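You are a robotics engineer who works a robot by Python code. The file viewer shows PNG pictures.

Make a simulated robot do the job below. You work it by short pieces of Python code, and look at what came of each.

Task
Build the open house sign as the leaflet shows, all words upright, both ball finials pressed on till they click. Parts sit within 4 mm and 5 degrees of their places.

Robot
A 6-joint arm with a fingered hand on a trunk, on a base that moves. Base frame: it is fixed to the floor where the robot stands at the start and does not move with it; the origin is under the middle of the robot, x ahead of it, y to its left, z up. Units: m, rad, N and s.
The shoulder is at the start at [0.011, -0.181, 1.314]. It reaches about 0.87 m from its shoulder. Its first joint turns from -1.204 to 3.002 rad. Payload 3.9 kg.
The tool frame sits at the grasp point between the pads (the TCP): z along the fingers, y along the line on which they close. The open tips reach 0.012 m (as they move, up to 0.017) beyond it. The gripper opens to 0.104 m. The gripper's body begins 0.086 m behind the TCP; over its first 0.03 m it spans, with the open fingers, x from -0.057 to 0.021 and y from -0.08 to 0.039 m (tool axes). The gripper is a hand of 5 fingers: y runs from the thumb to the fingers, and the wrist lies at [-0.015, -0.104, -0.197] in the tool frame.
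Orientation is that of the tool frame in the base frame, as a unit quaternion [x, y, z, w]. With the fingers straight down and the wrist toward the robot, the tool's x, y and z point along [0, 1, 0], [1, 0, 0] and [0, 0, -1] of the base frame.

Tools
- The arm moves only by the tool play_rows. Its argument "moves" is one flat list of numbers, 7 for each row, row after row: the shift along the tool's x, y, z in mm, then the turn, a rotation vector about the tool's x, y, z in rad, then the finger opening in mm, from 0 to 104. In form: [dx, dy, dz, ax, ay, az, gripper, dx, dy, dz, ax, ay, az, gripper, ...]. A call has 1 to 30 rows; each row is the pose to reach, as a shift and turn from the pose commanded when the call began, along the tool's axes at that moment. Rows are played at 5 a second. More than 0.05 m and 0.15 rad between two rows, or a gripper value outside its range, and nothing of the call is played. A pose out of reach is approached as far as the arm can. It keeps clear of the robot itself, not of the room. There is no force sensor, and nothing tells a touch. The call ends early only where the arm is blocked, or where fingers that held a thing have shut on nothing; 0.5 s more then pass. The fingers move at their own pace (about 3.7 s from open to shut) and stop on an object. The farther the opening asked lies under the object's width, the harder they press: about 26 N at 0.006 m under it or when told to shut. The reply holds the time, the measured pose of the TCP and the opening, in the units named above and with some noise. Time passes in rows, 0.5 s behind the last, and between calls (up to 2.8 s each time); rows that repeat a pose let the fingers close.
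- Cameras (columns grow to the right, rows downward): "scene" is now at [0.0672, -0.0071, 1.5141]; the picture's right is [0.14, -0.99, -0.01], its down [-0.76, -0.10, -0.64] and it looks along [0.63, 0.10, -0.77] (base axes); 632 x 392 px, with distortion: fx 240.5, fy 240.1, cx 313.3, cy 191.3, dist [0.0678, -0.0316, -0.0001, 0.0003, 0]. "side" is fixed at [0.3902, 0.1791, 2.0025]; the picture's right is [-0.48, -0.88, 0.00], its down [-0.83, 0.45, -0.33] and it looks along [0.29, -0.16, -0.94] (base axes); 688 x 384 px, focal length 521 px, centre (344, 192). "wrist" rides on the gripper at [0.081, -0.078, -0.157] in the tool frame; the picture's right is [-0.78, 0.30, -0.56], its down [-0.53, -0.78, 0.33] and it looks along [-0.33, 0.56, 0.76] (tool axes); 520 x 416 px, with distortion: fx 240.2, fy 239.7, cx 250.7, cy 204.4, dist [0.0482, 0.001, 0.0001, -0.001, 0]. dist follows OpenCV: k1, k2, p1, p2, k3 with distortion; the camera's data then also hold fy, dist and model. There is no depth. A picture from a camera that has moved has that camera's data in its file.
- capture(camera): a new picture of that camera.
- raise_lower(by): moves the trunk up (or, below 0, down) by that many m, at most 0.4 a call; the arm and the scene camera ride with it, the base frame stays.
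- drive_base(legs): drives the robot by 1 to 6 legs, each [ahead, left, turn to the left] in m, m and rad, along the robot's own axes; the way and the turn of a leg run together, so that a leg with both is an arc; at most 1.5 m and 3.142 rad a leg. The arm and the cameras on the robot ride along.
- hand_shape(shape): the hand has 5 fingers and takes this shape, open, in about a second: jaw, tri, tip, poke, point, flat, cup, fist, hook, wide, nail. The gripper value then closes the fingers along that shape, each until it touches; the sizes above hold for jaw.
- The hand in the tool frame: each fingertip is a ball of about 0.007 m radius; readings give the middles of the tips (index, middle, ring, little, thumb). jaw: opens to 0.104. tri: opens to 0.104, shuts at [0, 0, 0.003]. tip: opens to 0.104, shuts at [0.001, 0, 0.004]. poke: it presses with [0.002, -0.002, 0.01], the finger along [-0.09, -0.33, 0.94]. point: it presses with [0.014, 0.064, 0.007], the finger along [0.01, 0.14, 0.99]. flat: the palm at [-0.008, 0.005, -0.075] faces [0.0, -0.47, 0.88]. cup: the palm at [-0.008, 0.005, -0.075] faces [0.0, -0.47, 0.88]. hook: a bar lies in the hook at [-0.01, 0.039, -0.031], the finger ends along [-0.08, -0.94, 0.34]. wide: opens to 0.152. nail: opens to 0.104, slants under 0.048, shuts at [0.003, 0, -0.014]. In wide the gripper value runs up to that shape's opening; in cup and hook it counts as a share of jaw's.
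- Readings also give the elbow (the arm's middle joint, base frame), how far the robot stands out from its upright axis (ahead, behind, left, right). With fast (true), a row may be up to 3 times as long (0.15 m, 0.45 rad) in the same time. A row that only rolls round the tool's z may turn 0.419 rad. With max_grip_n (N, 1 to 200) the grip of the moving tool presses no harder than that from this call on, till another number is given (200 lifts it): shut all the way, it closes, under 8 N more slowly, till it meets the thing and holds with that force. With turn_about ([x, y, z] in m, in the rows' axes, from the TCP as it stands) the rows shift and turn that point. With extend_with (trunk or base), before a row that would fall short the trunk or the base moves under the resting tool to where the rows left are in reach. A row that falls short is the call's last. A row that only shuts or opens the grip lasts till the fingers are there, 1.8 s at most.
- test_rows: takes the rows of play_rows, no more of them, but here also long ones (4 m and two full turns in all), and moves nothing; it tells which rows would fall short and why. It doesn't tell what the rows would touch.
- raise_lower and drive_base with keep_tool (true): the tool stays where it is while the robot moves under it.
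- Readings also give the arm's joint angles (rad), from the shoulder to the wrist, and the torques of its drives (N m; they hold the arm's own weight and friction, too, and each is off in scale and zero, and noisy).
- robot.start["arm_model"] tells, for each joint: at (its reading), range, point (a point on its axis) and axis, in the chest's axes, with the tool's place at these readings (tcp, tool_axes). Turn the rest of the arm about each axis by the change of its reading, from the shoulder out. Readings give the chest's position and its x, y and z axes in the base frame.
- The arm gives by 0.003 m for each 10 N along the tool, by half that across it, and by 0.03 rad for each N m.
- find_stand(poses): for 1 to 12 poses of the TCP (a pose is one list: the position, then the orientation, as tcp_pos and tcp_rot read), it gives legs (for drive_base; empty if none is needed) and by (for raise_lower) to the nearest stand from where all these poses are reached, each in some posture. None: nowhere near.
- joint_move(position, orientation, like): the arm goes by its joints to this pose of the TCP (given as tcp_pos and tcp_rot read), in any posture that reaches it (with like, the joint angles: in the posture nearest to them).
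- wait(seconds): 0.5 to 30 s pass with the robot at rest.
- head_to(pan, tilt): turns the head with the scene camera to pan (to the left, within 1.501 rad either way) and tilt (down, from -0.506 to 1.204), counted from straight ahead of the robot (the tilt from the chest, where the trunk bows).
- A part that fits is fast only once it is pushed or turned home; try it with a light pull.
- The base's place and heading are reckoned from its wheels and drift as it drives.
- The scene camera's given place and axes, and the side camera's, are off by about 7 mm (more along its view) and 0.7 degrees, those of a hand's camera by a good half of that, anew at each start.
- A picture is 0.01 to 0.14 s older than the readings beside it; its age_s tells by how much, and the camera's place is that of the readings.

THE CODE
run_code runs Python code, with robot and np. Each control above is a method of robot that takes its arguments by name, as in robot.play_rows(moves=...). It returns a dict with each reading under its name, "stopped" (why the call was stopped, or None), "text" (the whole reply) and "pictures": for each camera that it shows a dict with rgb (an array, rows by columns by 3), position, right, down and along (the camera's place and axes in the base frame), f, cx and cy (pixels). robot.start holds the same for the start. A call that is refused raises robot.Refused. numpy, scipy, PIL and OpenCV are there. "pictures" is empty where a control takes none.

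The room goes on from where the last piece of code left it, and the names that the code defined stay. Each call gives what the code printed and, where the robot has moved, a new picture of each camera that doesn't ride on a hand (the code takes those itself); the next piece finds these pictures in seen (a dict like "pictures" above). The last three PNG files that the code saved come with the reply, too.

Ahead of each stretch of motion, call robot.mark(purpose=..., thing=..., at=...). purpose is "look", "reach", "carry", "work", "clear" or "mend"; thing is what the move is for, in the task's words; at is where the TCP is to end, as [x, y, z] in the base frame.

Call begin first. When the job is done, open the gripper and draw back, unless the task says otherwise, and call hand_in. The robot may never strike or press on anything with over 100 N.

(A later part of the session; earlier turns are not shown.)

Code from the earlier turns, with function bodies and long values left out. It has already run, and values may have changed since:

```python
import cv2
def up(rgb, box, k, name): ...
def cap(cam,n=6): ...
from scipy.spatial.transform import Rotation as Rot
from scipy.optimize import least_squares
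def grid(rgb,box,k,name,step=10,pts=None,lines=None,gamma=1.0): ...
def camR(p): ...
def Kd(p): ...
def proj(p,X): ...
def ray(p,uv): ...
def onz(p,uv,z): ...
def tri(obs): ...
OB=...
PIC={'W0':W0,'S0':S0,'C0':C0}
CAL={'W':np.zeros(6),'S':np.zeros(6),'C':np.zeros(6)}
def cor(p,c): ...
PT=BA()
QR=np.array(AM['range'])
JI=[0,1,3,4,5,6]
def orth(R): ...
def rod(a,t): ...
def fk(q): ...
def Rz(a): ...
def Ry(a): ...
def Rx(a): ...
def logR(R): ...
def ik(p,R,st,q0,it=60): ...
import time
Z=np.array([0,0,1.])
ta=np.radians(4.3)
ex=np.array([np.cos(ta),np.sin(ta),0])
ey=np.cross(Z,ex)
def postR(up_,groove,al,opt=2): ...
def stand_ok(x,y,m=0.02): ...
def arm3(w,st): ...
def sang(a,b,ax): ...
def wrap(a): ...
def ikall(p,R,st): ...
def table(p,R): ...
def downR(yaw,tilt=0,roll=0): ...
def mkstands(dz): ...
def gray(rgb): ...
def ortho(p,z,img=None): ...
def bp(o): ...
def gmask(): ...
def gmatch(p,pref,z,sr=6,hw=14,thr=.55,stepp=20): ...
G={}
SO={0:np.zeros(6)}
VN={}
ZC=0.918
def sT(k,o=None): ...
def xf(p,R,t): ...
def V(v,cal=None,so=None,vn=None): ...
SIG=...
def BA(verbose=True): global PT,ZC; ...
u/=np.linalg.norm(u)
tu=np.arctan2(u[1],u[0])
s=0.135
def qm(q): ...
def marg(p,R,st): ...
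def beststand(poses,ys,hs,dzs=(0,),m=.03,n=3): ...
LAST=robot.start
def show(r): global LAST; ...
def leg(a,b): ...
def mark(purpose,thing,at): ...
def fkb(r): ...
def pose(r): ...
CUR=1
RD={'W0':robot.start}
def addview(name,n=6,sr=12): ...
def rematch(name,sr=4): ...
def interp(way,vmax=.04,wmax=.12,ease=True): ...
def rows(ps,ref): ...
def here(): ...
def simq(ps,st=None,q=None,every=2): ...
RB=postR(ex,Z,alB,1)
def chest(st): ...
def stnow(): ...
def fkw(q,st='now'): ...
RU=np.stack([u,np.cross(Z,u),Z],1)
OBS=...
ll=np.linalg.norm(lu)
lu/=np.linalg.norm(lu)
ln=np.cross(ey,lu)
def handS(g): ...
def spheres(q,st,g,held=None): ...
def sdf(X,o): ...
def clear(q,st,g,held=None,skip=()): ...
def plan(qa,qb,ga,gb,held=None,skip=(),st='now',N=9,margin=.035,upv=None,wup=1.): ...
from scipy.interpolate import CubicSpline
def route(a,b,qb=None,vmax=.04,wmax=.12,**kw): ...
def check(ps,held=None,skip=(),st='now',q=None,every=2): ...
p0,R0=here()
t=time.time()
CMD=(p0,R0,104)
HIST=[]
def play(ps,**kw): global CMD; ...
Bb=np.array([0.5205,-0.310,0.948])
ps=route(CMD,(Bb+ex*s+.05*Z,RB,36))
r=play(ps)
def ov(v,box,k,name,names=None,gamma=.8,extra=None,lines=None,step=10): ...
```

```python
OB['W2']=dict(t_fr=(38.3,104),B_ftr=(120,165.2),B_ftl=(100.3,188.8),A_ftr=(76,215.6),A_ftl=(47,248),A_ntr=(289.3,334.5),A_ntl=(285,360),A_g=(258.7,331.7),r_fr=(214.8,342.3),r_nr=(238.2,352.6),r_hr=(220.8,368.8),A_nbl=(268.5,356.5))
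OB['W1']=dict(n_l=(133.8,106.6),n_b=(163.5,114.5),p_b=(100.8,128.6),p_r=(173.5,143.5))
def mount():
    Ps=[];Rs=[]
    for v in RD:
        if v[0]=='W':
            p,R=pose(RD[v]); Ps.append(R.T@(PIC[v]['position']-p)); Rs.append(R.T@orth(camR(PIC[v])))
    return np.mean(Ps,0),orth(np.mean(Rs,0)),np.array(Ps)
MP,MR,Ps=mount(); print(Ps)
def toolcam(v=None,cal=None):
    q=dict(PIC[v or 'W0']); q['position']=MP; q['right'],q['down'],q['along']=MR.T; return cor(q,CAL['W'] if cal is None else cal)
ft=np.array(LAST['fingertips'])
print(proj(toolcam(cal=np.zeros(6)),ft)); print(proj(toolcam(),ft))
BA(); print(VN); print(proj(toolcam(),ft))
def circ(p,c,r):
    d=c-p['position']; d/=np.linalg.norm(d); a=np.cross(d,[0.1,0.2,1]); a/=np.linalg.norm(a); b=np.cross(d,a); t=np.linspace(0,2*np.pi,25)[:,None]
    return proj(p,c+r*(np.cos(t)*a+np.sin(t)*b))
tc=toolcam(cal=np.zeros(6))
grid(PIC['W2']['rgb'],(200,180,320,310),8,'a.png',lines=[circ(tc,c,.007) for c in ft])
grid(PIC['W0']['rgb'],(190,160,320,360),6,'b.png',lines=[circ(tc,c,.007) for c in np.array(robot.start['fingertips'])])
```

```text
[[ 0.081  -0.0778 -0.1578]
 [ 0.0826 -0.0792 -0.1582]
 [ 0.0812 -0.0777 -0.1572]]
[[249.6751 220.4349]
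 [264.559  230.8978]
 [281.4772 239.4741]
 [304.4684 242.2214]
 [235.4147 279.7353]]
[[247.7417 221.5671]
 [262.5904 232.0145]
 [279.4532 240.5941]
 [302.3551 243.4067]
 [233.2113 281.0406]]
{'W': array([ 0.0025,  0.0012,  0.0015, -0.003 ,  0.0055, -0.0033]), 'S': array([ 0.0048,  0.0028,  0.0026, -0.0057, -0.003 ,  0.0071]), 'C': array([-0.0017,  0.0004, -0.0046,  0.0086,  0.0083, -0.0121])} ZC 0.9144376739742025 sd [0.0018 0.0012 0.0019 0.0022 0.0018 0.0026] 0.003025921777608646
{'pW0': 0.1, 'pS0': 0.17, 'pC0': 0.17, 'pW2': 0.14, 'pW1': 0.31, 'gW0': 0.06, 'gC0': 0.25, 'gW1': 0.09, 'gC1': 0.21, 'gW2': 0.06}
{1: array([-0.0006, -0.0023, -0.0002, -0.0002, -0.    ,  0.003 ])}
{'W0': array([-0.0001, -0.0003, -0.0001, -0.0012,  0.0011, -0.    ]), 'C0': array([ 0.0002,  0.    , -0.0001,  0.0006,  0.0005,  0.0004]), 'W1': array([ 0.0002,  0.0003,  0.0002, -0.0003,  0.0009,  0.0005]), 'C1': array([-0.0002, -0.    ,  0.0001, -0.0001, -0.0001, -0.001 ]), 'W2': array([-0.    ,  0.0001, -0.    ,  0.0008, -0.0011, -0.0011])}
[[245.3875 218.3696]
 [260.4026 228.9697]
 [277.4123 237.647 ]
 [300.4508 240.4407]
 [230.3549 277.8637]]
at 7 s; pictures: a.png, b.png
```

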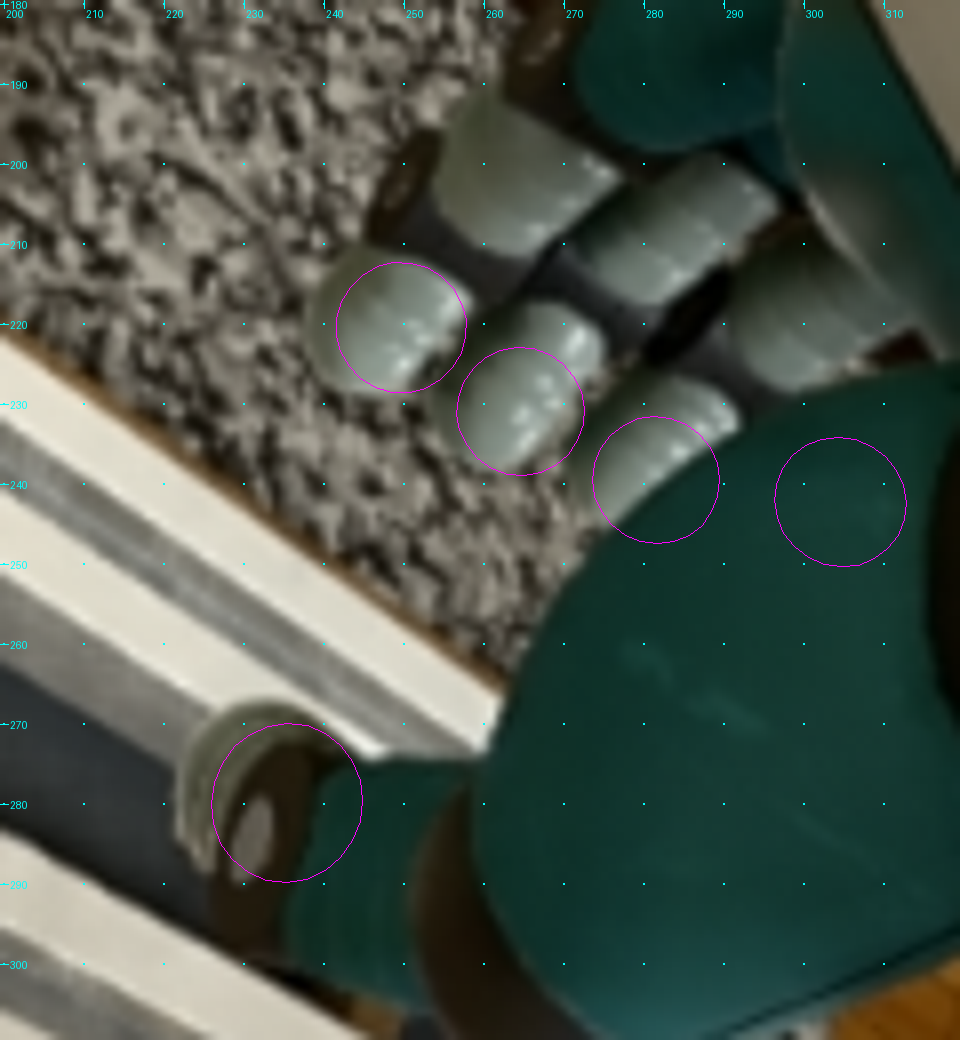

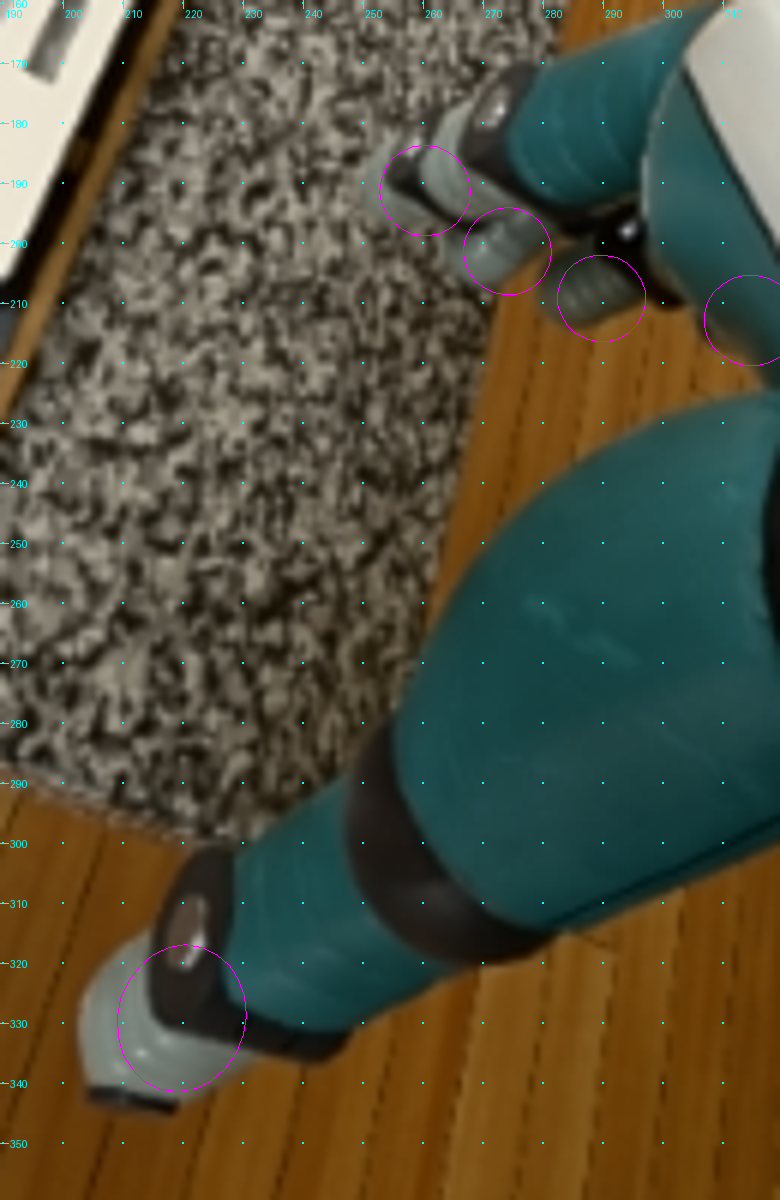

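```python
MP=np.array([.0811,-.0778,-.1574])
FTO=(ft[[0,1,2,4]].copy(),np.array([(246.3,220),(261,230.3),(277.5,238.5),(231.5,277.5)]))
def BA(verbose=True):
    global ZC,PT
    names=sorted({n for v in OB for n in OB[v] if sum(n in OB[w] for w in OB)>1})
    ks=[k for k in SO if k]; vs=[v for v in PIC if v[0]!='S' and (v in G or v in OB)]
    ids={v:np.array([names.index(n) for n in OB[v] if n in names],int) for v in OB}; uvs={v:np.array([OB[v][n] for n in OB[v] if n in names]).reshape(-1,2) for v in OB}
    def lr(v,uv): return ray(PIC[v],uv)@np.linalg.inv(camR(PIC[v])).T
    GR={v:(lr('S0',G[v][0]),lr(v,G[v][1])) for v in G if len(G[v][0])}
    def hit(p,r,z):
        r=r@camR(p).T; return (p['position']+r*((z-p['position'][2])/r[:,2])[:,None])[:,:2]
    def unpack(x):
        c={'W':x[:6],'S':x[6:12],'C':x[12:18]}; z=x[18]; i=19; so={0:np.zeros(6)}; vn={}
        for k in ks: so[k]=x[i:i+6]; i+=6
        for v in vs: vn[v]=x[i:i+6]; i+=6
        return c,z,so,vn
    def res(x,full=False):
        c,z,so,vn=unpack(x); r=[c[k]/SIG[k] for k in c]+[so[k]/[.02,.02,.0005,.001,.001,.03] for k in ks]+[vn[v]/[.0005,.0005,.0005,.0015,.0015,.0015] for v in vs]
        r.append((proj(toolcam(cal=c['W']),FTO[0])-FTO[1]).ravel()/1.5)
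        cams={v:V(v,c,so,vn) for v in set(OB)|set(G)|{'S0'}}; rep={}
        A=np.zeros((len(names),3,3)); b=np.zeros((len(names),3))
        for v in OB:
            if len(ids[v])==0: continue
            d=ray(cams[v],uvs[v]); w={'W':4,'S':1,'C':.5}[v[0]]; M=w*(np.eye(3)-d[:,:,None]*d[:,None,:]); A[ids[v]]+=M; b[ids[v]]+=M@cams[v]['position']
        X=np.linalg.solve(A,b[...,None])[...,0]
        for v in OB:
            if len(ids[v])==0: continue
            e=(proj(cams[v],X[ids[v]])-uvs[v]).ravel(); r.append(e/.4); rep['p'+v]=e
        for v in GR:
            e=(hit(cams['S0'],GR[v][0],z)-hit(cams[v],GR[v][1],z)).ravel(); r.append(e/(.0003 if v[0]=='W' else .001)); rep['g'+v]=e*1000
        return (X,rep) if full else np.concatenate(r)
    x0=np.concatenate([CAL['W'],CAL['S'],CAL['C'],[ZC]]+[SO[k] for k in ks]+[VN.get(v,np.zeros(6)) for v in vs])
    s=least_squares(res,x0,loss='soft_l1',f_scale=2,x_scale=0.003,max_nfev=25,ftol=1e-5)
    c,ZC,so,vn=unpack(s.x); CAL.update(c); SO.update(so); VN.update(vn); X,rep=res(s.x,True); PT=dict(zip(names,X))
    if verbose:
        sd=np.sqrt(np.diag(np.linalg.inv(s.jac.T@s.jac)))
        print('calW',CAL['W'],'ZC %.4f'%ZC,'sd',sd[:6],round(sd[18],4)); print({k:round(float(np.median(np.abs(e))*1.48),2) for k,e in list(rep.items())[-4:]},'SO',SO[CUR],'VN',vs[-1],VN[vs[-1]])
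rematch('W2'); BA()
from scipy.ndimage import map_coordinates
def edgepts(p,a,b,sr=3.,pol=0,ds=2.,thr=6,img=None,mask=None):
    """points of the strongest edge near the projected segment a-b"""
    g=cv2.GaussianBlur((p['rgb'] if img is None else img).astype(np.float32),(0,0),.6)
    if g.ndim==2: g=g[...,None]
    L=np.linalg.norm(np.diff(proj(p,[a,b]),axis=0)); n=int(np.clip(L/ds,3,60)); X=np.linspace(a,b,n)
    uv=proj(p,X); t=proj(p,X+(b-a)*1e-3)-uv; t/=np.linalg.norm(t,axis=1,keepdims=True); nn=np.c_[-t[:,1],t[:,0]]
    o=np.arange(-sr-1,sr+1.01,.25); out=[]
    for i in range(n):
        if not(3<uv[i,0]<g.shape[1]-4 and 3<uv[i,1]<g.shape[0]-4): continue
        if mask is not None and mask[int(uv[i,1]+.5),int(uv[i,0]+.5)]: continue
        pr=0
        for k in (-1,0,1):
            c=uv[i]+o[:,None]*nn[i]+k*t[i]
            pr=pr+cv2.remap(g,c[None,:,0].astype(np.float32),c[None,:,1].astype(np.float32),cv2.INTER_CUBIC).reshape(len(o),-1)/3
        d=(pr[4:]-pr[:-4]); d=np.sqrt((d**2).mean(1)) if pol==0 else pol*d.mean(1); oo=o[2:-2]
        k=d.argmax()
        if k==0 or k==len(d)-1 or d[k]<thr: continue
        k0,k1=max(k-4,0),min(k+5,len(d)); w=np.maximum(d[k0:k1]-.6*d[k],0)
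        out.append(uv[i]+nn[i]*(w@oo[k0:k1]/w.sum()))
    return np.array(out).reshape(-1,2)
def efit(model,x0,sig,srs=(3,2,1.5),verbose=True,**kw):
    """model(x)-> list of (camera,a,b[,pol]); residual: distance of edge points from the line's plane in px"""
    x=np.array(x0,float); x0=x.copy(); sig=np.array(sig,float)
    for sr in srs:
        E=model(x); P_=[edgepts(e[0],e[1],e[2],sr,e[3] if len(e)>3 else 0,mask=e[0].get('mask'),**kw) for e in E]
        Rr=[ray(e[0],q) if len(q) else None for e,q in zip(E,P_)]
        def res(y,full=False):
            r=[]
            for e,d in zip(model(x0+y*sig),Rr):
                if d is None: r.append(np.zeros(0)); continue
                n=np.cross(e[1]-e[0]['position'],e[2]-e[0]['position']); n/=np.linalg.norm(n); r.append(d@n*e[0]['f']/.3)
            return r if full else np.concatenate(r+[y])
        s_=least_squares(res,(x-x0)/sig,loss='cauchy',f_scale=1.5); x=x0+s_.x*sig
    if verbose:
        print('fit',x,'\n sd',np.sqrt(np.diag(np.linalg.pinv(s_.jac.T@s_.jac)))*sig,'\n edges',[(len(r),round(float(np.median(r))*.3,2)) if len(r) else None for r in res(s_.x,True)])
    efit.last=(model(x),P_)
    return x
def eshow(cam,box,k,name,gamma=.8):
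    E,P_=efit.last; pts=[q for e,qq in zip(E,P_) if e[0] is cam for q in qq]
    grid(cam['rgb'],box,k,name,lines=[proj(cam,np.linspace(e[1],e[2],10)) for e in E if e[0] is cam],gamma=gamma)
w0,w2=V('W0'),V('W2')
def mposts(x):
    E=[]; w,L,gw=x[7]/2,x[8],x[9]/2
    for k,(bx,by,a) in enumerate((x[0:3],x[3:6])):
        R=Rz(a); o=np.array([bx,by,x[6]]); f=lambda *c: o+R@np.array(c)
        lo=.03 if k==0 else .15; 
        E+=[(w0,f(.01,w,w),f(L-.01,w,w)),(w0,f(.01,-w,w),f(L-.01,-w,w)),(w0,f(0,w*.8,w),f(0,-w*.8,w)),(w0,f(0,w*.8,-w),f(0,-w*.8,-w)),(w0,f(.06,gw,w),f(L-.01,gw,w)),(w0,f(.06,-gw,w),f(L-.01,-gw,w)),
            (w2,f(.14 if k==0 else .1,-w,w),f(L-.005,-w,w)),(w2,f(lo,w,w),f(L-.005,w,w)),(w2,f(lo,w,-w),f(L-.005,w,-w)),(w2,f(L,-w*.9,w),f(L,-gw*1.2,w)),(w2,f(L,w*.9,w),f(L,gw*1.2,w)),(w2,f(max(lo,.07),gw,w),f(L-.005,gw,w)),(w2,f(max(lo,.07),-gw,w),f(L-.005,-gw,w))]
        if k==0: E.append((w2,f(0,w*.8,w),f(0,-w*.8,w)))
    return E
a0=(PT['A_ntl']+PT['A_ntr'])/2; b0=(PT['B_ntl']+PT['B_ntr'])/2
xp=efit(mposts,[a0[0],a0[1],ta,b0[0],b0[1],ta,PT['A_ftr'][2]-.0115,.023,.235,.007],[.003,.003,.02,.003,.003,.02,.003,.002,.003,.002])
eshow(w2,(0,140,310,390),4,'a.png'); eshow(w0,(110,55,260,225),6,'b.png')
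def toolpose(v):
    p=V(v); t=toolcam(); R=camR(p)@camR(t).T; return p['position']-R@t['position'],R
print(toolpose('W2'),here())
```

```text
W2 12 (array([-0., -0.]), np.float64(0.9663681387901306))
calW [ 0.0017  0.0008  0.0012 -0.0025  0.0058 -0.0043] ZC 0.9136 sd [0.0006 0.0007 0.0013 0.002  0.0016 0.0024] 0.0015
{'gC0': 0.25, 'gW1': 0.09, 'gC1': 0.21, 'gW2': 0.09} SO [-0.0008 -0.0011 -0.0002 -0.0002  0.0001  0.0034] VN W2 [ 0.      0.0001 -0.      0.0005 -0.0003 -0.0012]
fit [ 0.5186 -0.2657  0.0748  0.522  -0.3135  0.075   0.9439  0.0238  0.2354  0.0069] 
 sd [0.0001 0.     0.0003 0.0001 0.0001 0.0005 0.0001 0.     0.0001 0.    ] 
 edges [(59, -0.08), (57, 0.2), (9, 0.3), (8, -0.14), (41, 0.07), (40, -0.19), (60, -0.0), (60, 0.02), (60, 0.06), (5, -0.13), (6, -0.1), (60, -0.11), (60, 0.04), (10, -0.12), (48, -0.65), (55, 0.2), (8, 0.11), (7, -0.16), (39, 0.03), (39, -0.39), (60, 0.02), (51, -0.03), (48, 0.31), (4, 0.16), (4, 0.17), (50, -0.08), (49, -0.02)]
(array([ 0.6549, -0.2944,  1.0044]), array([[ 0.9816,  0.0725, -0.1766],
       [ 0.0685, -0.9972, -0.0288],
       [-0.1782,  0.0162, -0.9839]])) (array([ 0.6548, -0.2943,  1.0046]), array([[ 0.9817,  0.0711, -0.1765],
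       [ 0.0671, -0.9973, -0.0286],
       [-0.1781,  0.0162, -0.9839]]))
at 7 s; pictures: a.png, b.png
```

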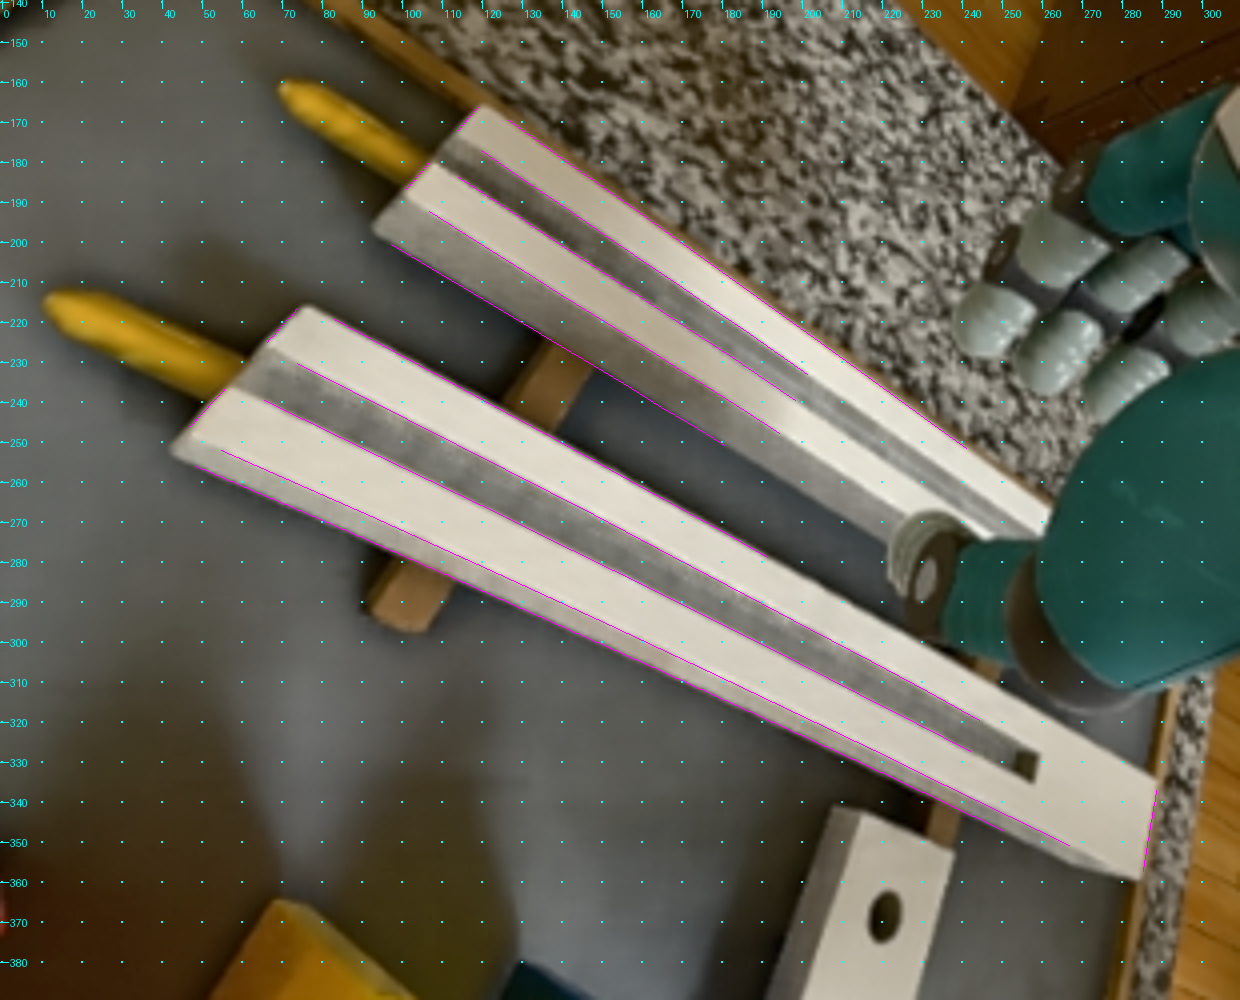

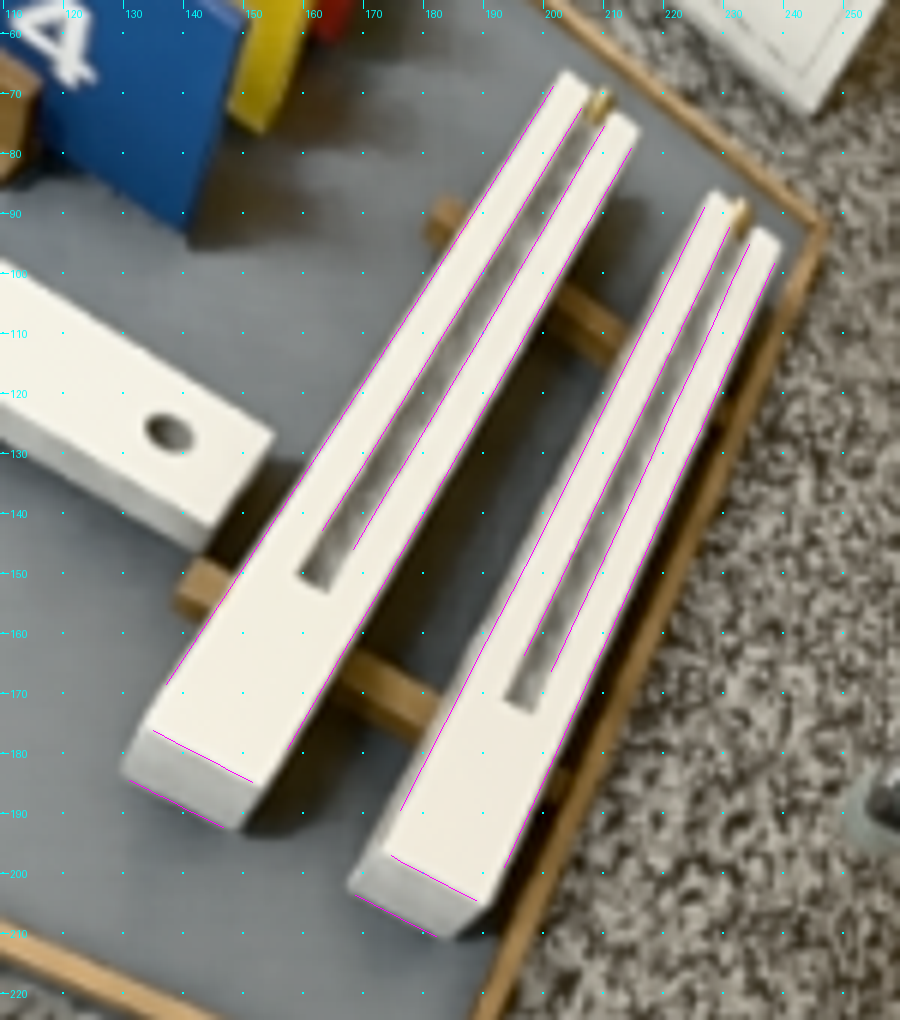

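```python
ta=0.075; ex=np.array([np.cos(ta),np.sin(ta),0]); ey=np.cross(Z,ex); RT=np.stack([ex,ey,Z],1)
Ab=np.r_[xp[0:2],xp[6]]; Bb=np.r_[xp[3:5],xp[6]]
OBS['postA']=(Ab+ex*.13,RT,np.array([.132,.012,.012])); OBS['postB']=(Bb+ex*.13,RT,np.array([.132,.012,.012]))
OBS['counter']=(np.array([.409,.086,.914])+ex*.5+ey*.8-.4*Z,RT,np.array([.5,1.36,.4])); OBS['tray']=(np.array([.638,-.134,.919]),RT,np.array([.17,.2,.005]))
def boxl(o,R,lo,hi):
    import itertools
    C=[o+R@np.array(c) for c in itertools.product(*zip(lo,hi))]
    return [(C[i],C[j]) for i in range(8) for j in range(i) if bin(i^j).count('1')==1]
tc=toolcam(); Ls=[]
for ad,ss in ((10,.135),(18,.15),(24,.155)):
    R=postR(ex,Z,np.radians(ad),1); p=Bb+ex*ss
    print(ad,marg(p,R,'now'),marg(p+.02*Z,R,'now')[0],((ft@R.T)[:,2]*1000).round(1))
    Ls+=[proj(tc,np.linspace(a,b,5)) for a,b in boxl(R.T@(Bb-p),R.T@RT,(0,-.012,-.012),(.02,.012,.012))]
grid(PIC['W2']['rgb'],(200,180,400,380),5,'a.png',lines=Ls)
print(PT['t_fr'],PT['r_hr'],PT['blue_br'],PT['blue_tr'],PT['n_b'],PT['p_b'])
```

```text
10 (np.float64(0.3142280254791048), array([ 0.3682,  0.8786,  0.    ,  1.0554,  0.1075, -1.6929,  1.4222])) 0.2712278987080696 [-5.4 -2.1  4.5 19.4 -3.6]
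18 (np.float64(0.1644717059260855), array([ 0.688 ,  0.7591,  0.    ,  0.7145, -0.1712, -1.6778,  1.2327])) 0.22556944865894213 [-6.  -0.5  8.3 24.9 -3.5]
24 (-1, None) -1 [-6.5  0.7 11.  28.7 -3.5]
[ 0.8235 -0.3213  0.9255] [ 0.5857 -0.2225  0.9437] [ 0.6474 -0.1942  0.9276] [ 0.6487 -0.1933  0.9881] [0.7174 0.284  0.9741] [0.6699 0.3074 0.9281]
at 7 s; pictures: a.png
```

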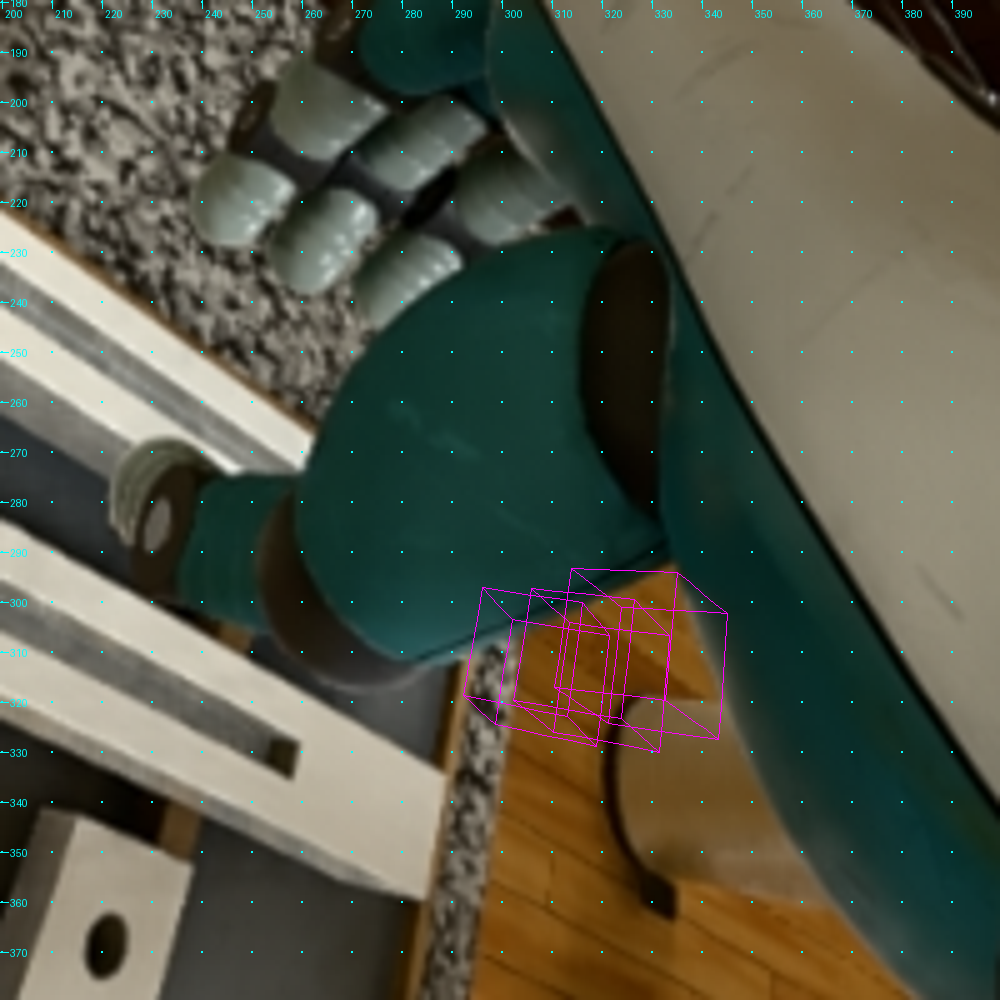

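```python
CMD=(*toolpose('W2'),36)
sB=0.132; RB=postR(ex,Z,np.radians(8),1); gB=Bb+ex*sB+Z*.0055
r=play(interp([CMD,(gB+RB[:,1]*.0027+Z*.022,RB,31)],vmax=.014))
addview('W3',sr=6); BA()
p,R=toolpose('W3'); print('tool err',(p-CMD[0])*1000,logR(R@CMD[1].T)); print(((np.array(r['fingertips'])@R.T+p-Bb)@RT*1000).round(1))
ov('W3',(0,100,400,416),3,'a.png',names=[],lines=boxl(Bb,RT,(0,-.012,-.012),(.236,.012,.012)),step=0)
```

```text
stopped None | t 8.9 tcp [0.652, -0.3047, 0.972] [0.997, 0.035, -0.071, -0.001] grip 0.0312 
 q [0.337, 0.93, 0.0, 1.176, 0.173, -1.775, 1.454] tau [14.1, 14.74, 0.45, 3.82, -1.25, -0.05, -0.19] 
 base [0.0772, 0.2533, 0.418] trunk [-0.416, 0.041] chest [0.0498, 0.1886, 1.3163]
 err vs cmd mm [-0.5738  2.6701  0.4227] rot [ 0.0066  0.0029 -0.0019] []
{"joints allow a turn about the tool's z of": [0.349, -0.524]}
W3 11 (array([-0.0026,  0.001 ]), np.float64(0.9295392036437988))
calW [ 0.0016  0.0007  0.0009 -0.0029  0.0059 -0.0035] ZC 0.9140 sd [0.0006 0.0007 0.0013 0.002  0.0015 0.0024] 0.0015
{'gW1': 0.09, 'gC1': 0.21, 'gW2': 0.1, 'gW3': 0.05} SO [-0.0001 -0.0018 -0.0002 -0.0004 -0.      0.0036] VN W3 [-0.0003 -0.0007 -0.0005  0.0016 -0.0009  0.0001]
tool err [-0.0919  2.1411 -0.8235] [ 0.0031  0.0042 -0.0013]
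[[137.1 -23.4  21.5]
 [120.9 -23.   23.8]
 [105.8 -24.4  29.5]
 [ 91.2 -26.8  44.3]
 [131.4  22.9  22.9]]
at 9 s; pictures: scene, side, a.png
```

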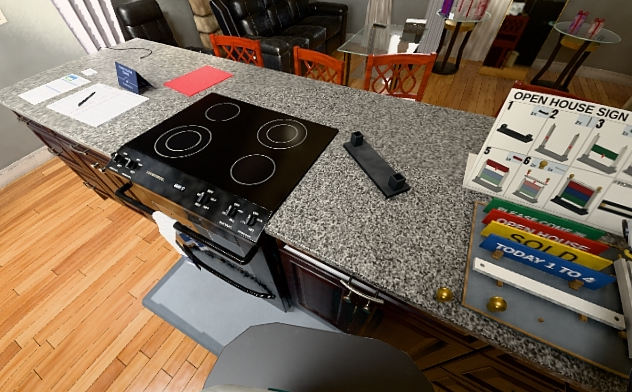

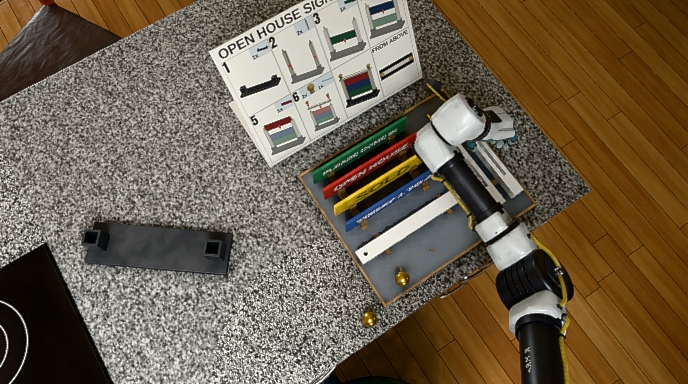

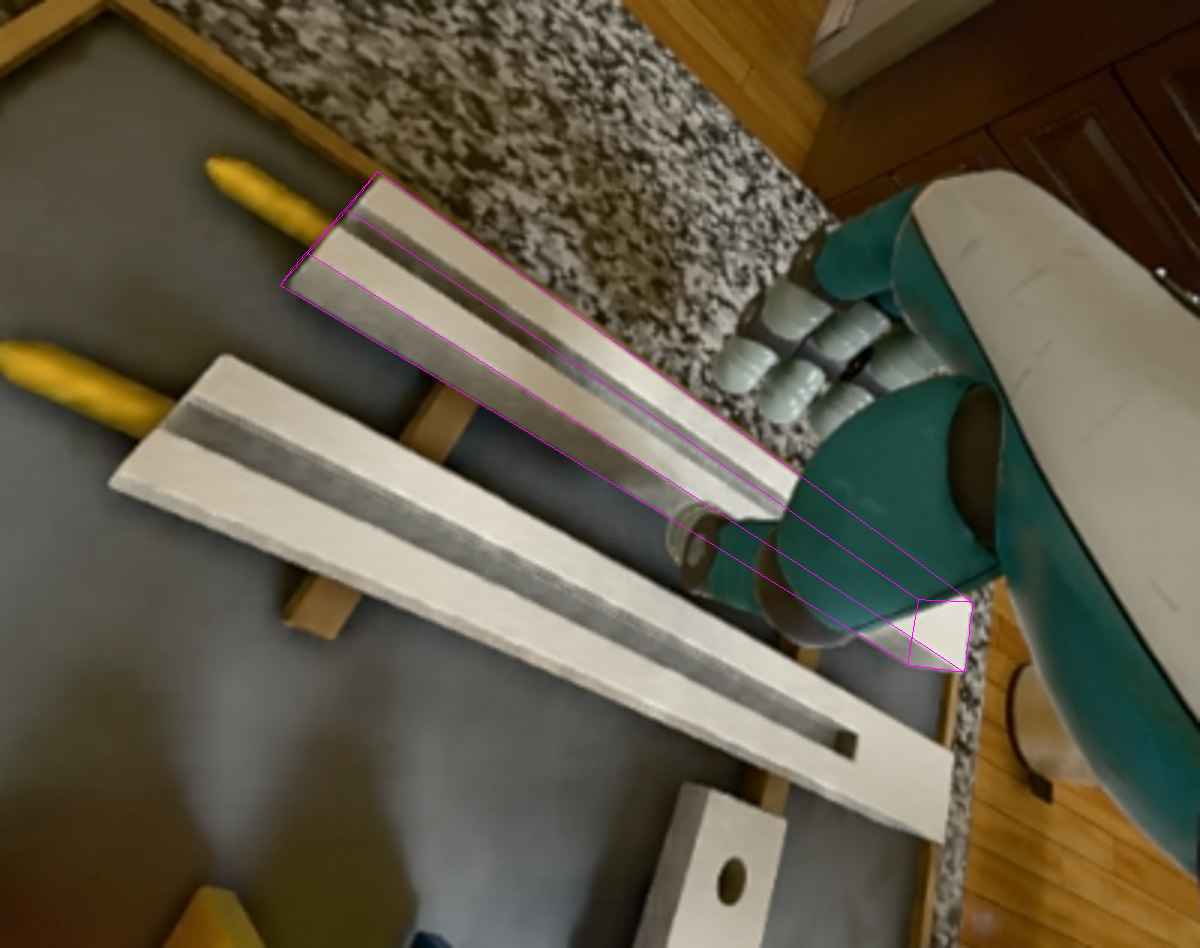

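```python
CMD=(*toolpose('W3'),31)
r=play([(gB+RB[:,1]*.0023+Z*.013,RB,31),(gB+RB[:,1]*.0023+Z*.005,RB,31),(gB+RB[:,1]*.0023,RB,31)])
print(((np.array(r['fingertips'])@here()[1].T+here()[0]-Bb)@RT*1000).round(1))
if r['stopped'] is None and np.linalg.norm(here()[0]-CMD[0])<.004:
    r=play([(gB+RB[:,1]*.001,RB,16),(gB+RB[:,1]*.001,RB,16)])
    print(r['fingertips'])
addview('W4',sr=6); BA()
p,R=toolpose('W4'); print('tool err',(p-CMD[0])*1000,logR(R@CMD[1].T)); print(((np.array(r['fingertips'])@R.T+p-Bb)@RT*1000).round(1))
ov('W4',(0,100,400,416),3,'a.png',names=[],lines=boxl(Bb,RT,(0,-.012,-.012),(.236,.012,.012))+boxl(Ab,RT,(0,-.012,-.012),(.236,.012,.012)),step=0)
```

```text
stopped None | t 10.5 tcp [0.652, -0.3061, 0.9495] [0.997, 0.034, -0.071, 0.0] grip 0.0312 
 q [0.339, 0.901, 0.0, 1.121, 0.145, -1.719, 1.457] tau [13.26, 15.42, 0.43, 4.22, -1.17, -0.11, -0.12] 
 base [0.0772, 0.2533, 0.418] trunk [-0.416, 0.041] chest [0.0497, 0.1886, 1.3163]
 err vs cmd mm [0.0479 0.5096 0.1269] rot [ 0.0042  0.0027 -0.0035] []
{"joints allow a turn about the tool's z of": [0.349, -0.698]}
[[137.  -24.7   0.5]
 [120.9 -24.2   2.7]
 [105.7 -25.6   8.4]
 [ 91.1 -27.9  23.2]
 [131.5  21.6   1.9]]
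stopped None | t 11.4 tcp [0.6523, -0.3065, 0.9495] [0.997, 0.035, -0.071, 0.0] grip 0.0216 
 q [0.339, 0.899, 0.0, 1.124, 0.143, -1.721, 1.459] tau [13.38, 15.23, 0.31, 4.32, -1.17, -0.05, -0.11] 
 base [0.0772, 0.2533, 0.418] trunk [-0.416, 0.041] chest [0.0498, 0.1885, 1.3163]
 err vs cmd mm [ 0.4468 -1.1857  0.1271] rot [ 0.0044  0.0027 -0.0015] []
{"joints allow a turn about the tool's z of": [0.349, -0.698]}
[[0.0056, 0.0176, 0.0035], [-0.011, 0.0178, 0.0043], [-0.0272, 0.0166, 0.0012], [-0.0416, 0.015, -0.0122], [0.0017, -0.0169, 0.0018]]
W4 7 (array([0.0017, 0.0006]), np.float64(0.9372373223304749))
calW [ 0.0017  0.0008  0.0011 -0.0026  0.0057 -0.0038] ZC 0.9139 sd [0.0006 0.0007 0.0013 0.002  0.0015 0.0024] 0.0014
{'gC1': 0.21, 'gW2': 0.09, 'gW3': 0.05, 'gW4': 0.08} SO [-0.0005 -0.0017 -0.0002 -0.0004  0.      0.0035] VN W4 [ 0.0005  0.0002  0.0005 -0.0008  0.0011  0.0005]
tool err [0.984  0.2925 0.0283] [ 0.0027  0.0054 -0.0018]
[[138.  -18.4   1.2]
 [121.5 -18.6   2.8]
 [105.9 -17.3   8.2]
 [ 93.6 -15.8  23.6]
 [134.5  16.1   3.6]]
at 11 s; pictures: scene, side, a.png
```

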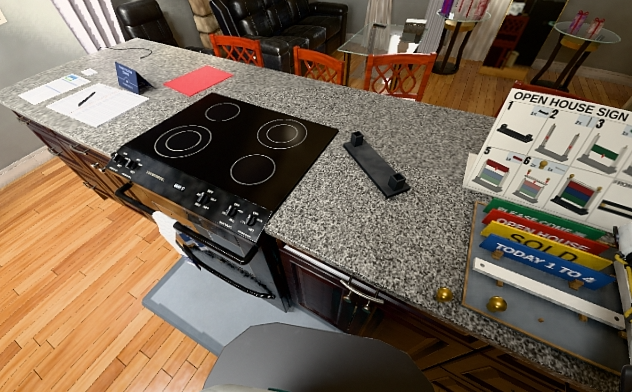

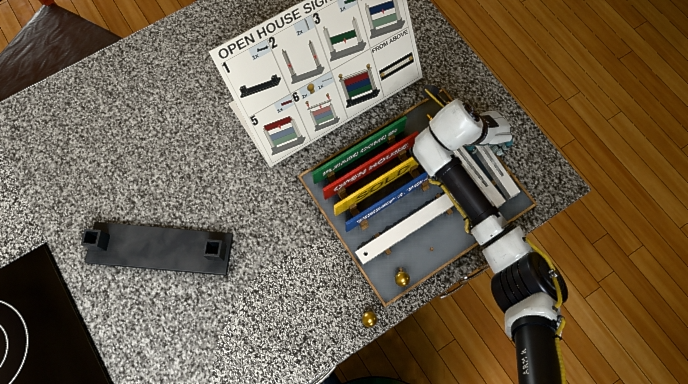

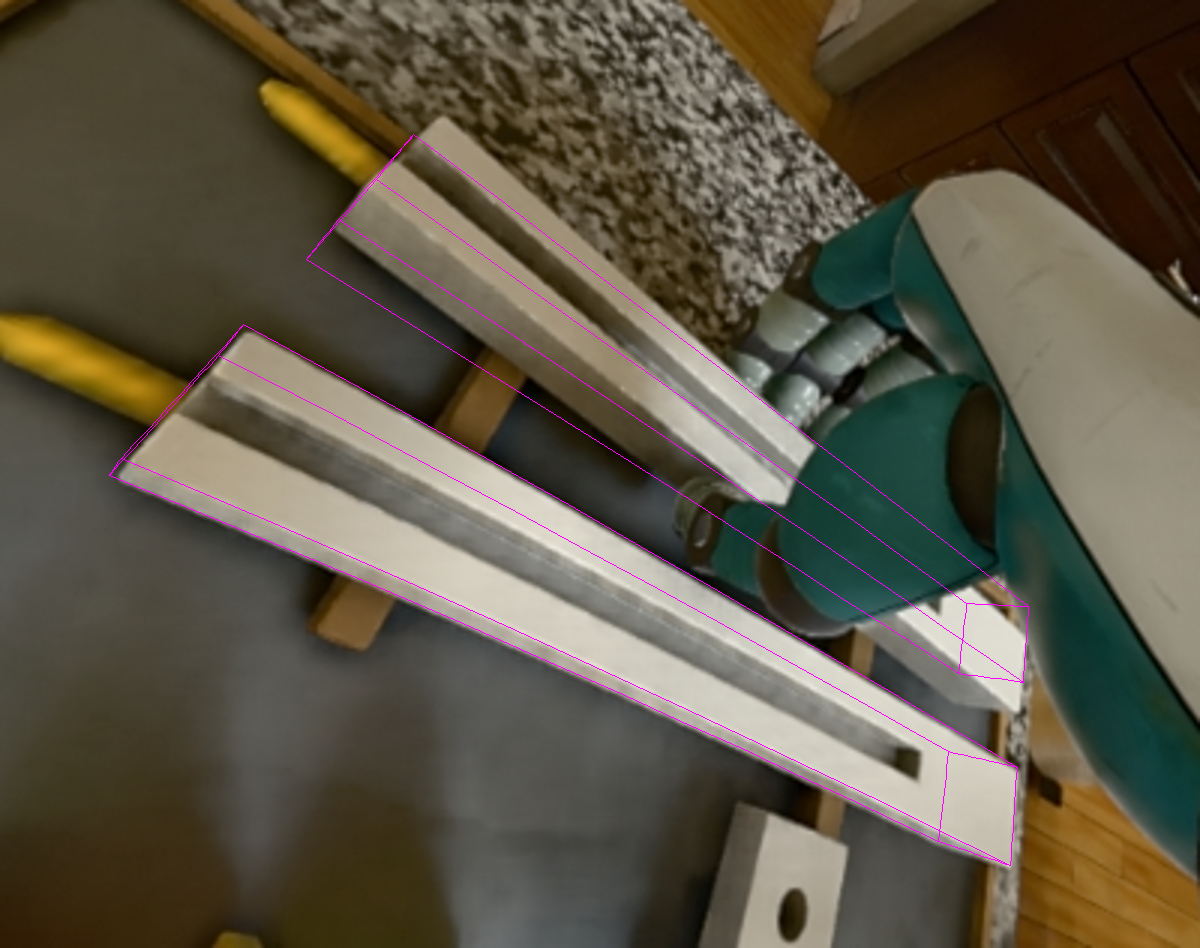

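```python
def handmask(polys):
    m=np.zeros((416,520),np.uint8)
    for pl in polys: cv2.fillPoly(m,[np.array(pl,np.int32)],1)
    return cv2.dilate(m,np.ones((5,5),np.uint8))>0
HM=handmask([[(224,265),(232,258),(246,264),(262,265),(270,247),(290,230),(318,224),(298,185),(305,160),(340,155),(520,260),(520,416),(400,416),(395,385),(355,345),(333,292),(290,308),(272,313),(253,298),(236,293),(226,282)]])
def tcam(v,mask=HM):
    c=toolcam(v); c['mask']=mask; return c
def postedges(cam,o,R,w=.0119,L=.2355,gw=.00345):
    # post frame: x up the post, z out of the groove face
    f=lambda *c: o+R@np.array(c); c=R.T@(cam['position']-o); E=[]
    for sy in (-1,1):
        for sz in (-1,1):
            if sy*c[1]>w or sz*c[2]>w:
                for a,b in ((.012,.12),(.12,L-.004)): E.append((cam,f(a,sy*w,sz*w),f(b,sy*w,sz*w)))
    if c[2]>w:
        for sy in (-1,1): E+=[(cam,f(.055,sy*gw,w),f(L-.004,sy*gw,w)),(cam,f(L,sy*w*.9,w),f(L,sy*gw*1.2,w))]
        E.append((cam,f(0,w*.7,w-.0003),f(0,-w*.7,w-.0003)))
    if abs(c[1])>w+.02:
        sy=np.sign(c[1]); E+=[(cam,f(L,sy*w,w*.8),f(L,sy*w,-w*.8)),(cam,f(0,sy*(w-.0003),w*.7),f(0,sy*(w-.0003),-w*.7))]
    return E
def fitheld(v,o,R,edges,srs=(4,2.5,1.5),mask=HM,sig=[.003]*3+[.03]*3,verbose=True):
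    cam=tcam(v,mask); fitheld.cam=cam
    def Pq(x):
        dR=Rot.from_rotvec(x[3:]).as_matrix(); return dR@o+x[:3],dR@R
    return Pq(efit(lambda x:edges(cam,*Pq(x)),np.zeros(6),sig,srs,verbose=verbose))
p,R=toolpose('W4'); dR=rod(R.T@Z,-.07)
Ho,HR=fitheld('W4',dR@R.T@(Bb-p),dR@R.T@RT,postedges); print(Ho,HR); print('world',R@Ho+p,logR(R@HR@RT.T))
eshow(fitheld.cam,(60,100,380,360),4,'a.png')
```

```text
fit [ 0.0001  0.0005 -0.0001 -0.0047 -0.0048  0.0115] 
 sd [0.0001 0.0001 0.0002 0.0019 0.0014 0.0008] 
 edges [(8, 0.08), (59, 0.01), (16, 0.07), (49, -0.04), (22, -0.01), (51, 0.03), (38, 0.04), (4, 0.06), (38, -0.14), (5, -0.08), (6, 0.03), (7, -0.04), (7, -0.03)]
[-0.1303 -0.0107  0.024 ] [[ 0.987   0.0794 -0.1395]
 [ 0.0788 -0.9968 -0.0094]
 [-0.1398 -0.0018 -0.9902]]
world [ 0.5219 -0.3033  0.9445] [-0.0068  0.0041 -0.0807]
at 11 s; pictures: a.png
```

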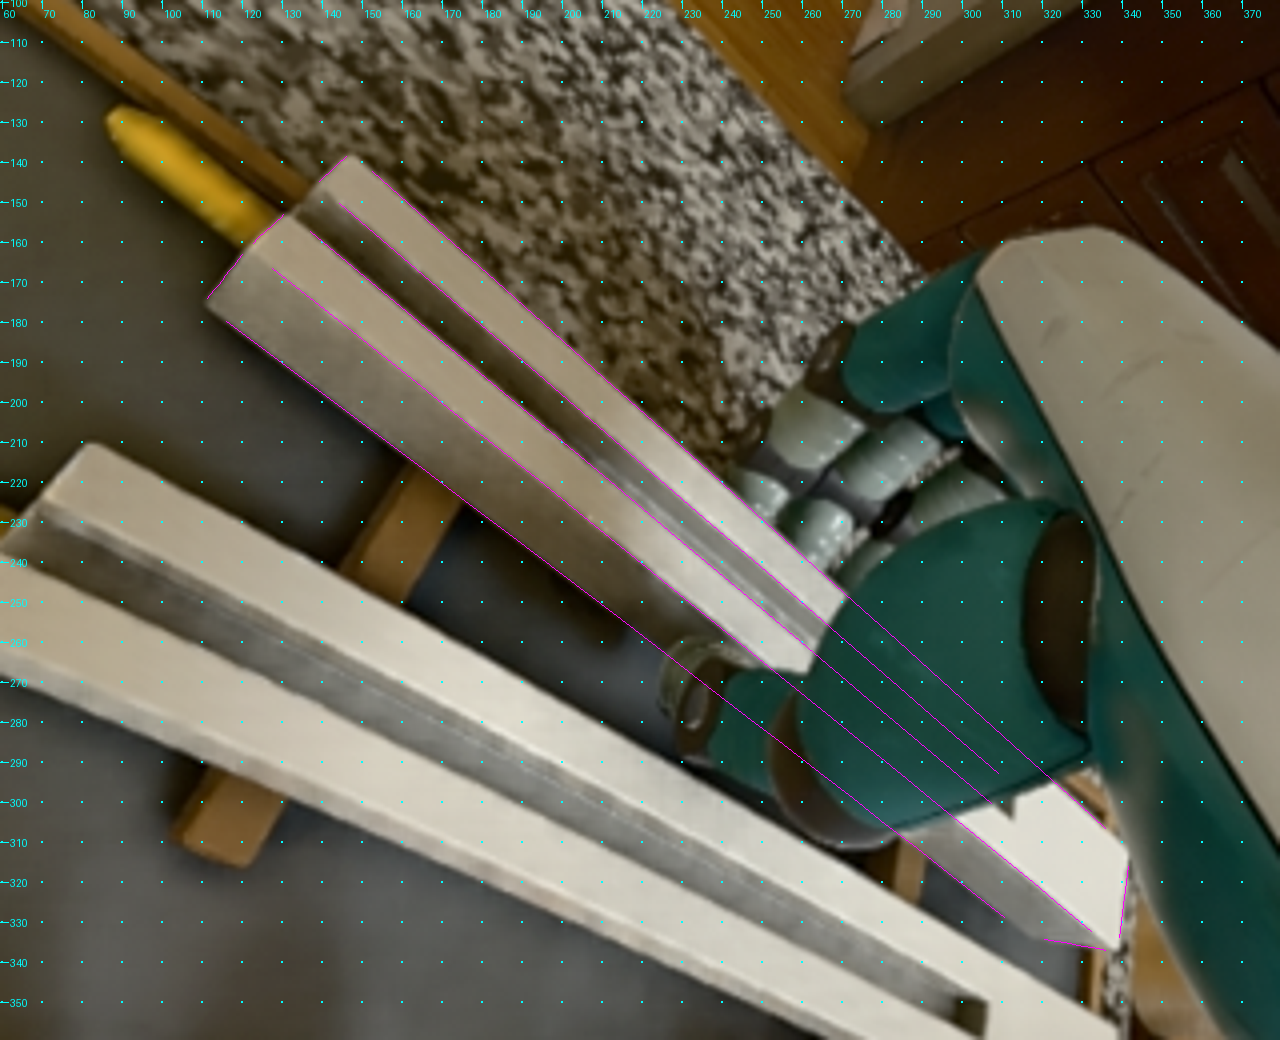

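```python
nS=np.mean([PT['n_'+k] for k in 'trbl'],0); fS=np.mean([PT['f_'+k] for k in 'trbl'],0); mid=(nS+fS)/2
def baseedges(cam,x):
    cx,cy,a,zp,zt,d,wi,wo,hl,hw=x; R=Rz(a); o=np.array([cx,cy,0]); f=lambda *c:o+R@np.array(c); c=R.T@(cam['position']-o); E=[]
    for sx in (-1,1):
        for s2 in (-1,1):
            E+=[(cam,f(sx*d+s2*wi,-wi*.7,zt),f(sx*d+s2*wi,wi*.7,zt)),(cam,f(sx*d-wi*.7,s2*wi,zt),f(sx*d+wi*.7,s2*wi,zt))]
            if s2*(c[0]-sx*d)>.06: E.append((cam,f(sx*d+s2*wo,-wo*.8,zt),f(sx*d+s2*wo,wo*.8,zt))); E.append((cam,f(sx*d+s2*wo,-wo*.8,zp),f(sx*d+s2*wo,wo*.8,zp)))
        z=ZC if sx*c[0]>hl else zp; E.append((cam,f(sx*hl,-hw*.9,z),f(sx*hl,hw*.9,z)))
        z=ZC if sx*c[1]>hw else zp; E.append((cam,f(-hl*.95,sx*hw,z),f(hl*.95,sx*hw,z)))
    return E
cams=[V(v) for v in ('W1','S0','C0','C1')]
xb=efit(lambda x:sum([baseedges(c,x) for c in cams],[]),[mid[0],mid[1],tu,.927,.974,.1237,.012,.0162,.147,.0435],[.002,.002,.02,.002,.002,.001,.001,.001,.002,.002],srs=(2,1.5,1.2))
eshow(cams[0],(90,0,190,160),7,'a.png',.5); eshow(cams[1],(75,215,240,282),8,'b.png',.6)
def setbase(x):
    global u,tu,mid,nS,fS,RU
    tu=x[2]; RU=Rz(tu); u=RU[:,0]; mid=np.array([x[0],x[1],x[4]]); nS=mid-u*x[5]; fS=mid+u*x[5]
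    OBS.update({'plate':(np.r_[mid[:2],.92],RU,np.array([.147,.044,.007])),'sockN':(nS-.025*Z,RU,np.array([.017,.017,.025])),'sockF':(fS-.025*Z,RU,np.array([.017,.017,.025]))})
setbase(xb); print(nS,fS)
def tool4(o,R): 
    Rt=R@HR.T; return o-Rt@Ho,Rt
def upR(g): return np.stack([Z,np.cross(g,Z),g],1)
for hd in (24,35,45,55,65):
    st=(.077,.252,np.radians(hd),0,(.0376,.003,0))
    print(hd,[np.round(r[1][JI],2) for h in (-.047,.01) for r in ikall(*tool4(fS+h*Z,upR(-u)),st)])
```

```text
fit [0.7922 0.4052 0.9798 0.9294 0.9739 0.1247 0.0125 0.0171 0.1487 0.0468] 
 sd [0.0002 0.0001 0.0008 0.0004 0.0003 0.0001 0.0001 0.0002 0.0002 0.0001] 
 edges [(7, 0.24), None, (12, -0.03), (11, 0.13), (7, -0.06), (5, -0.97), (33, 0.05), (47, 0.04), None, None, None, (1, 0.13), None, None, None, (43, 0.07), (4, -0.09), (3, -1.24), (4, -0.19), (6, -0.16), (4, -0.21), (4, -1.02), (19, -0.05), (46, 0.41), (4, 0.05), (4, -1.13), (6, -0.13), (6, 0.06), (4, -0.15), (4, -0.88), (11, -0.13), (57, -0.07), (3, 0.38), (3, 0.22), (2, -0.05), None, (3, 0.12), (3, -0.1), (10, 0.0), (26, -1.18), (2, 0.55), (3, 0.19), (2, 0.27), (3, 0.02), (3, 0.33), (2, -0.06), (6, -0.22), (27, 0.1), (3, 0.22), (3, 0.04), (2, 0.0), None, (3, 0.5), (3, -0.44), (11, -0.02), (30, -1.13), (3, 0.52), (3, 0.06), (2, 0.07), (3, 0.08), (3, 0.38), (2, -0.07), (7, 0.74), (32, 0.13)]
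[0.7227 0.3016 0.9739] [0.8617 0.5087 0.9739]
24 []
35 [array([ 0.86, -0.1 ,  0.63, -1.66, -0.36,  3.02]), array([ 0.86, -0.1 ,  0.63,  1.48,  0.36, -0.13]), array([ 0.84, -0.11,  0.86, -1.16, -0.4 ,  2.46]), array([ 0.84, -0.11,  0.86,  1.99,  0.4 , -0.68])]
45 [array([ 0.68,  0.07,  0.93, -1.25, -0.43,  2.7 ]), array([ 0.68,  0.07,  0.93,  1.89,  0.43, -0.44]), array([ 0.69,  0.08,  1.1 , -0.93, -0.51,  2.35]), array([ 0.69,  0.08,  1.1 ,  2.21,  0.51, -0.79])]
55 [array([ 0.51,  0.27,  1.14, -1.05, -0.54,  2.67]), array([ 0.51,  0.27,  1.14,  2.09,  0.54, -0.47]), array([ 0.53,  0.3 ,  1.28, -0.81, -0.63,  2.41]), array([ 0.53,  0.3 ,  1.28,  2.33,  0.63, -0.73])]
65 [array([ 0.29,  0.51,  1.29, -0.92, -0.68,  2.8 ]), array([ 0.29,  0.51,  1.29,  2.22,  0.68, -0.34]), array([ 0.31,  0.56,  1.42, -0.73, -0.76,  2.62]), array([ 0.31,  0.56,  1.42,  2.41,  0.76, -0.52])]
at 11 s; pictures: a.png, b.png
```

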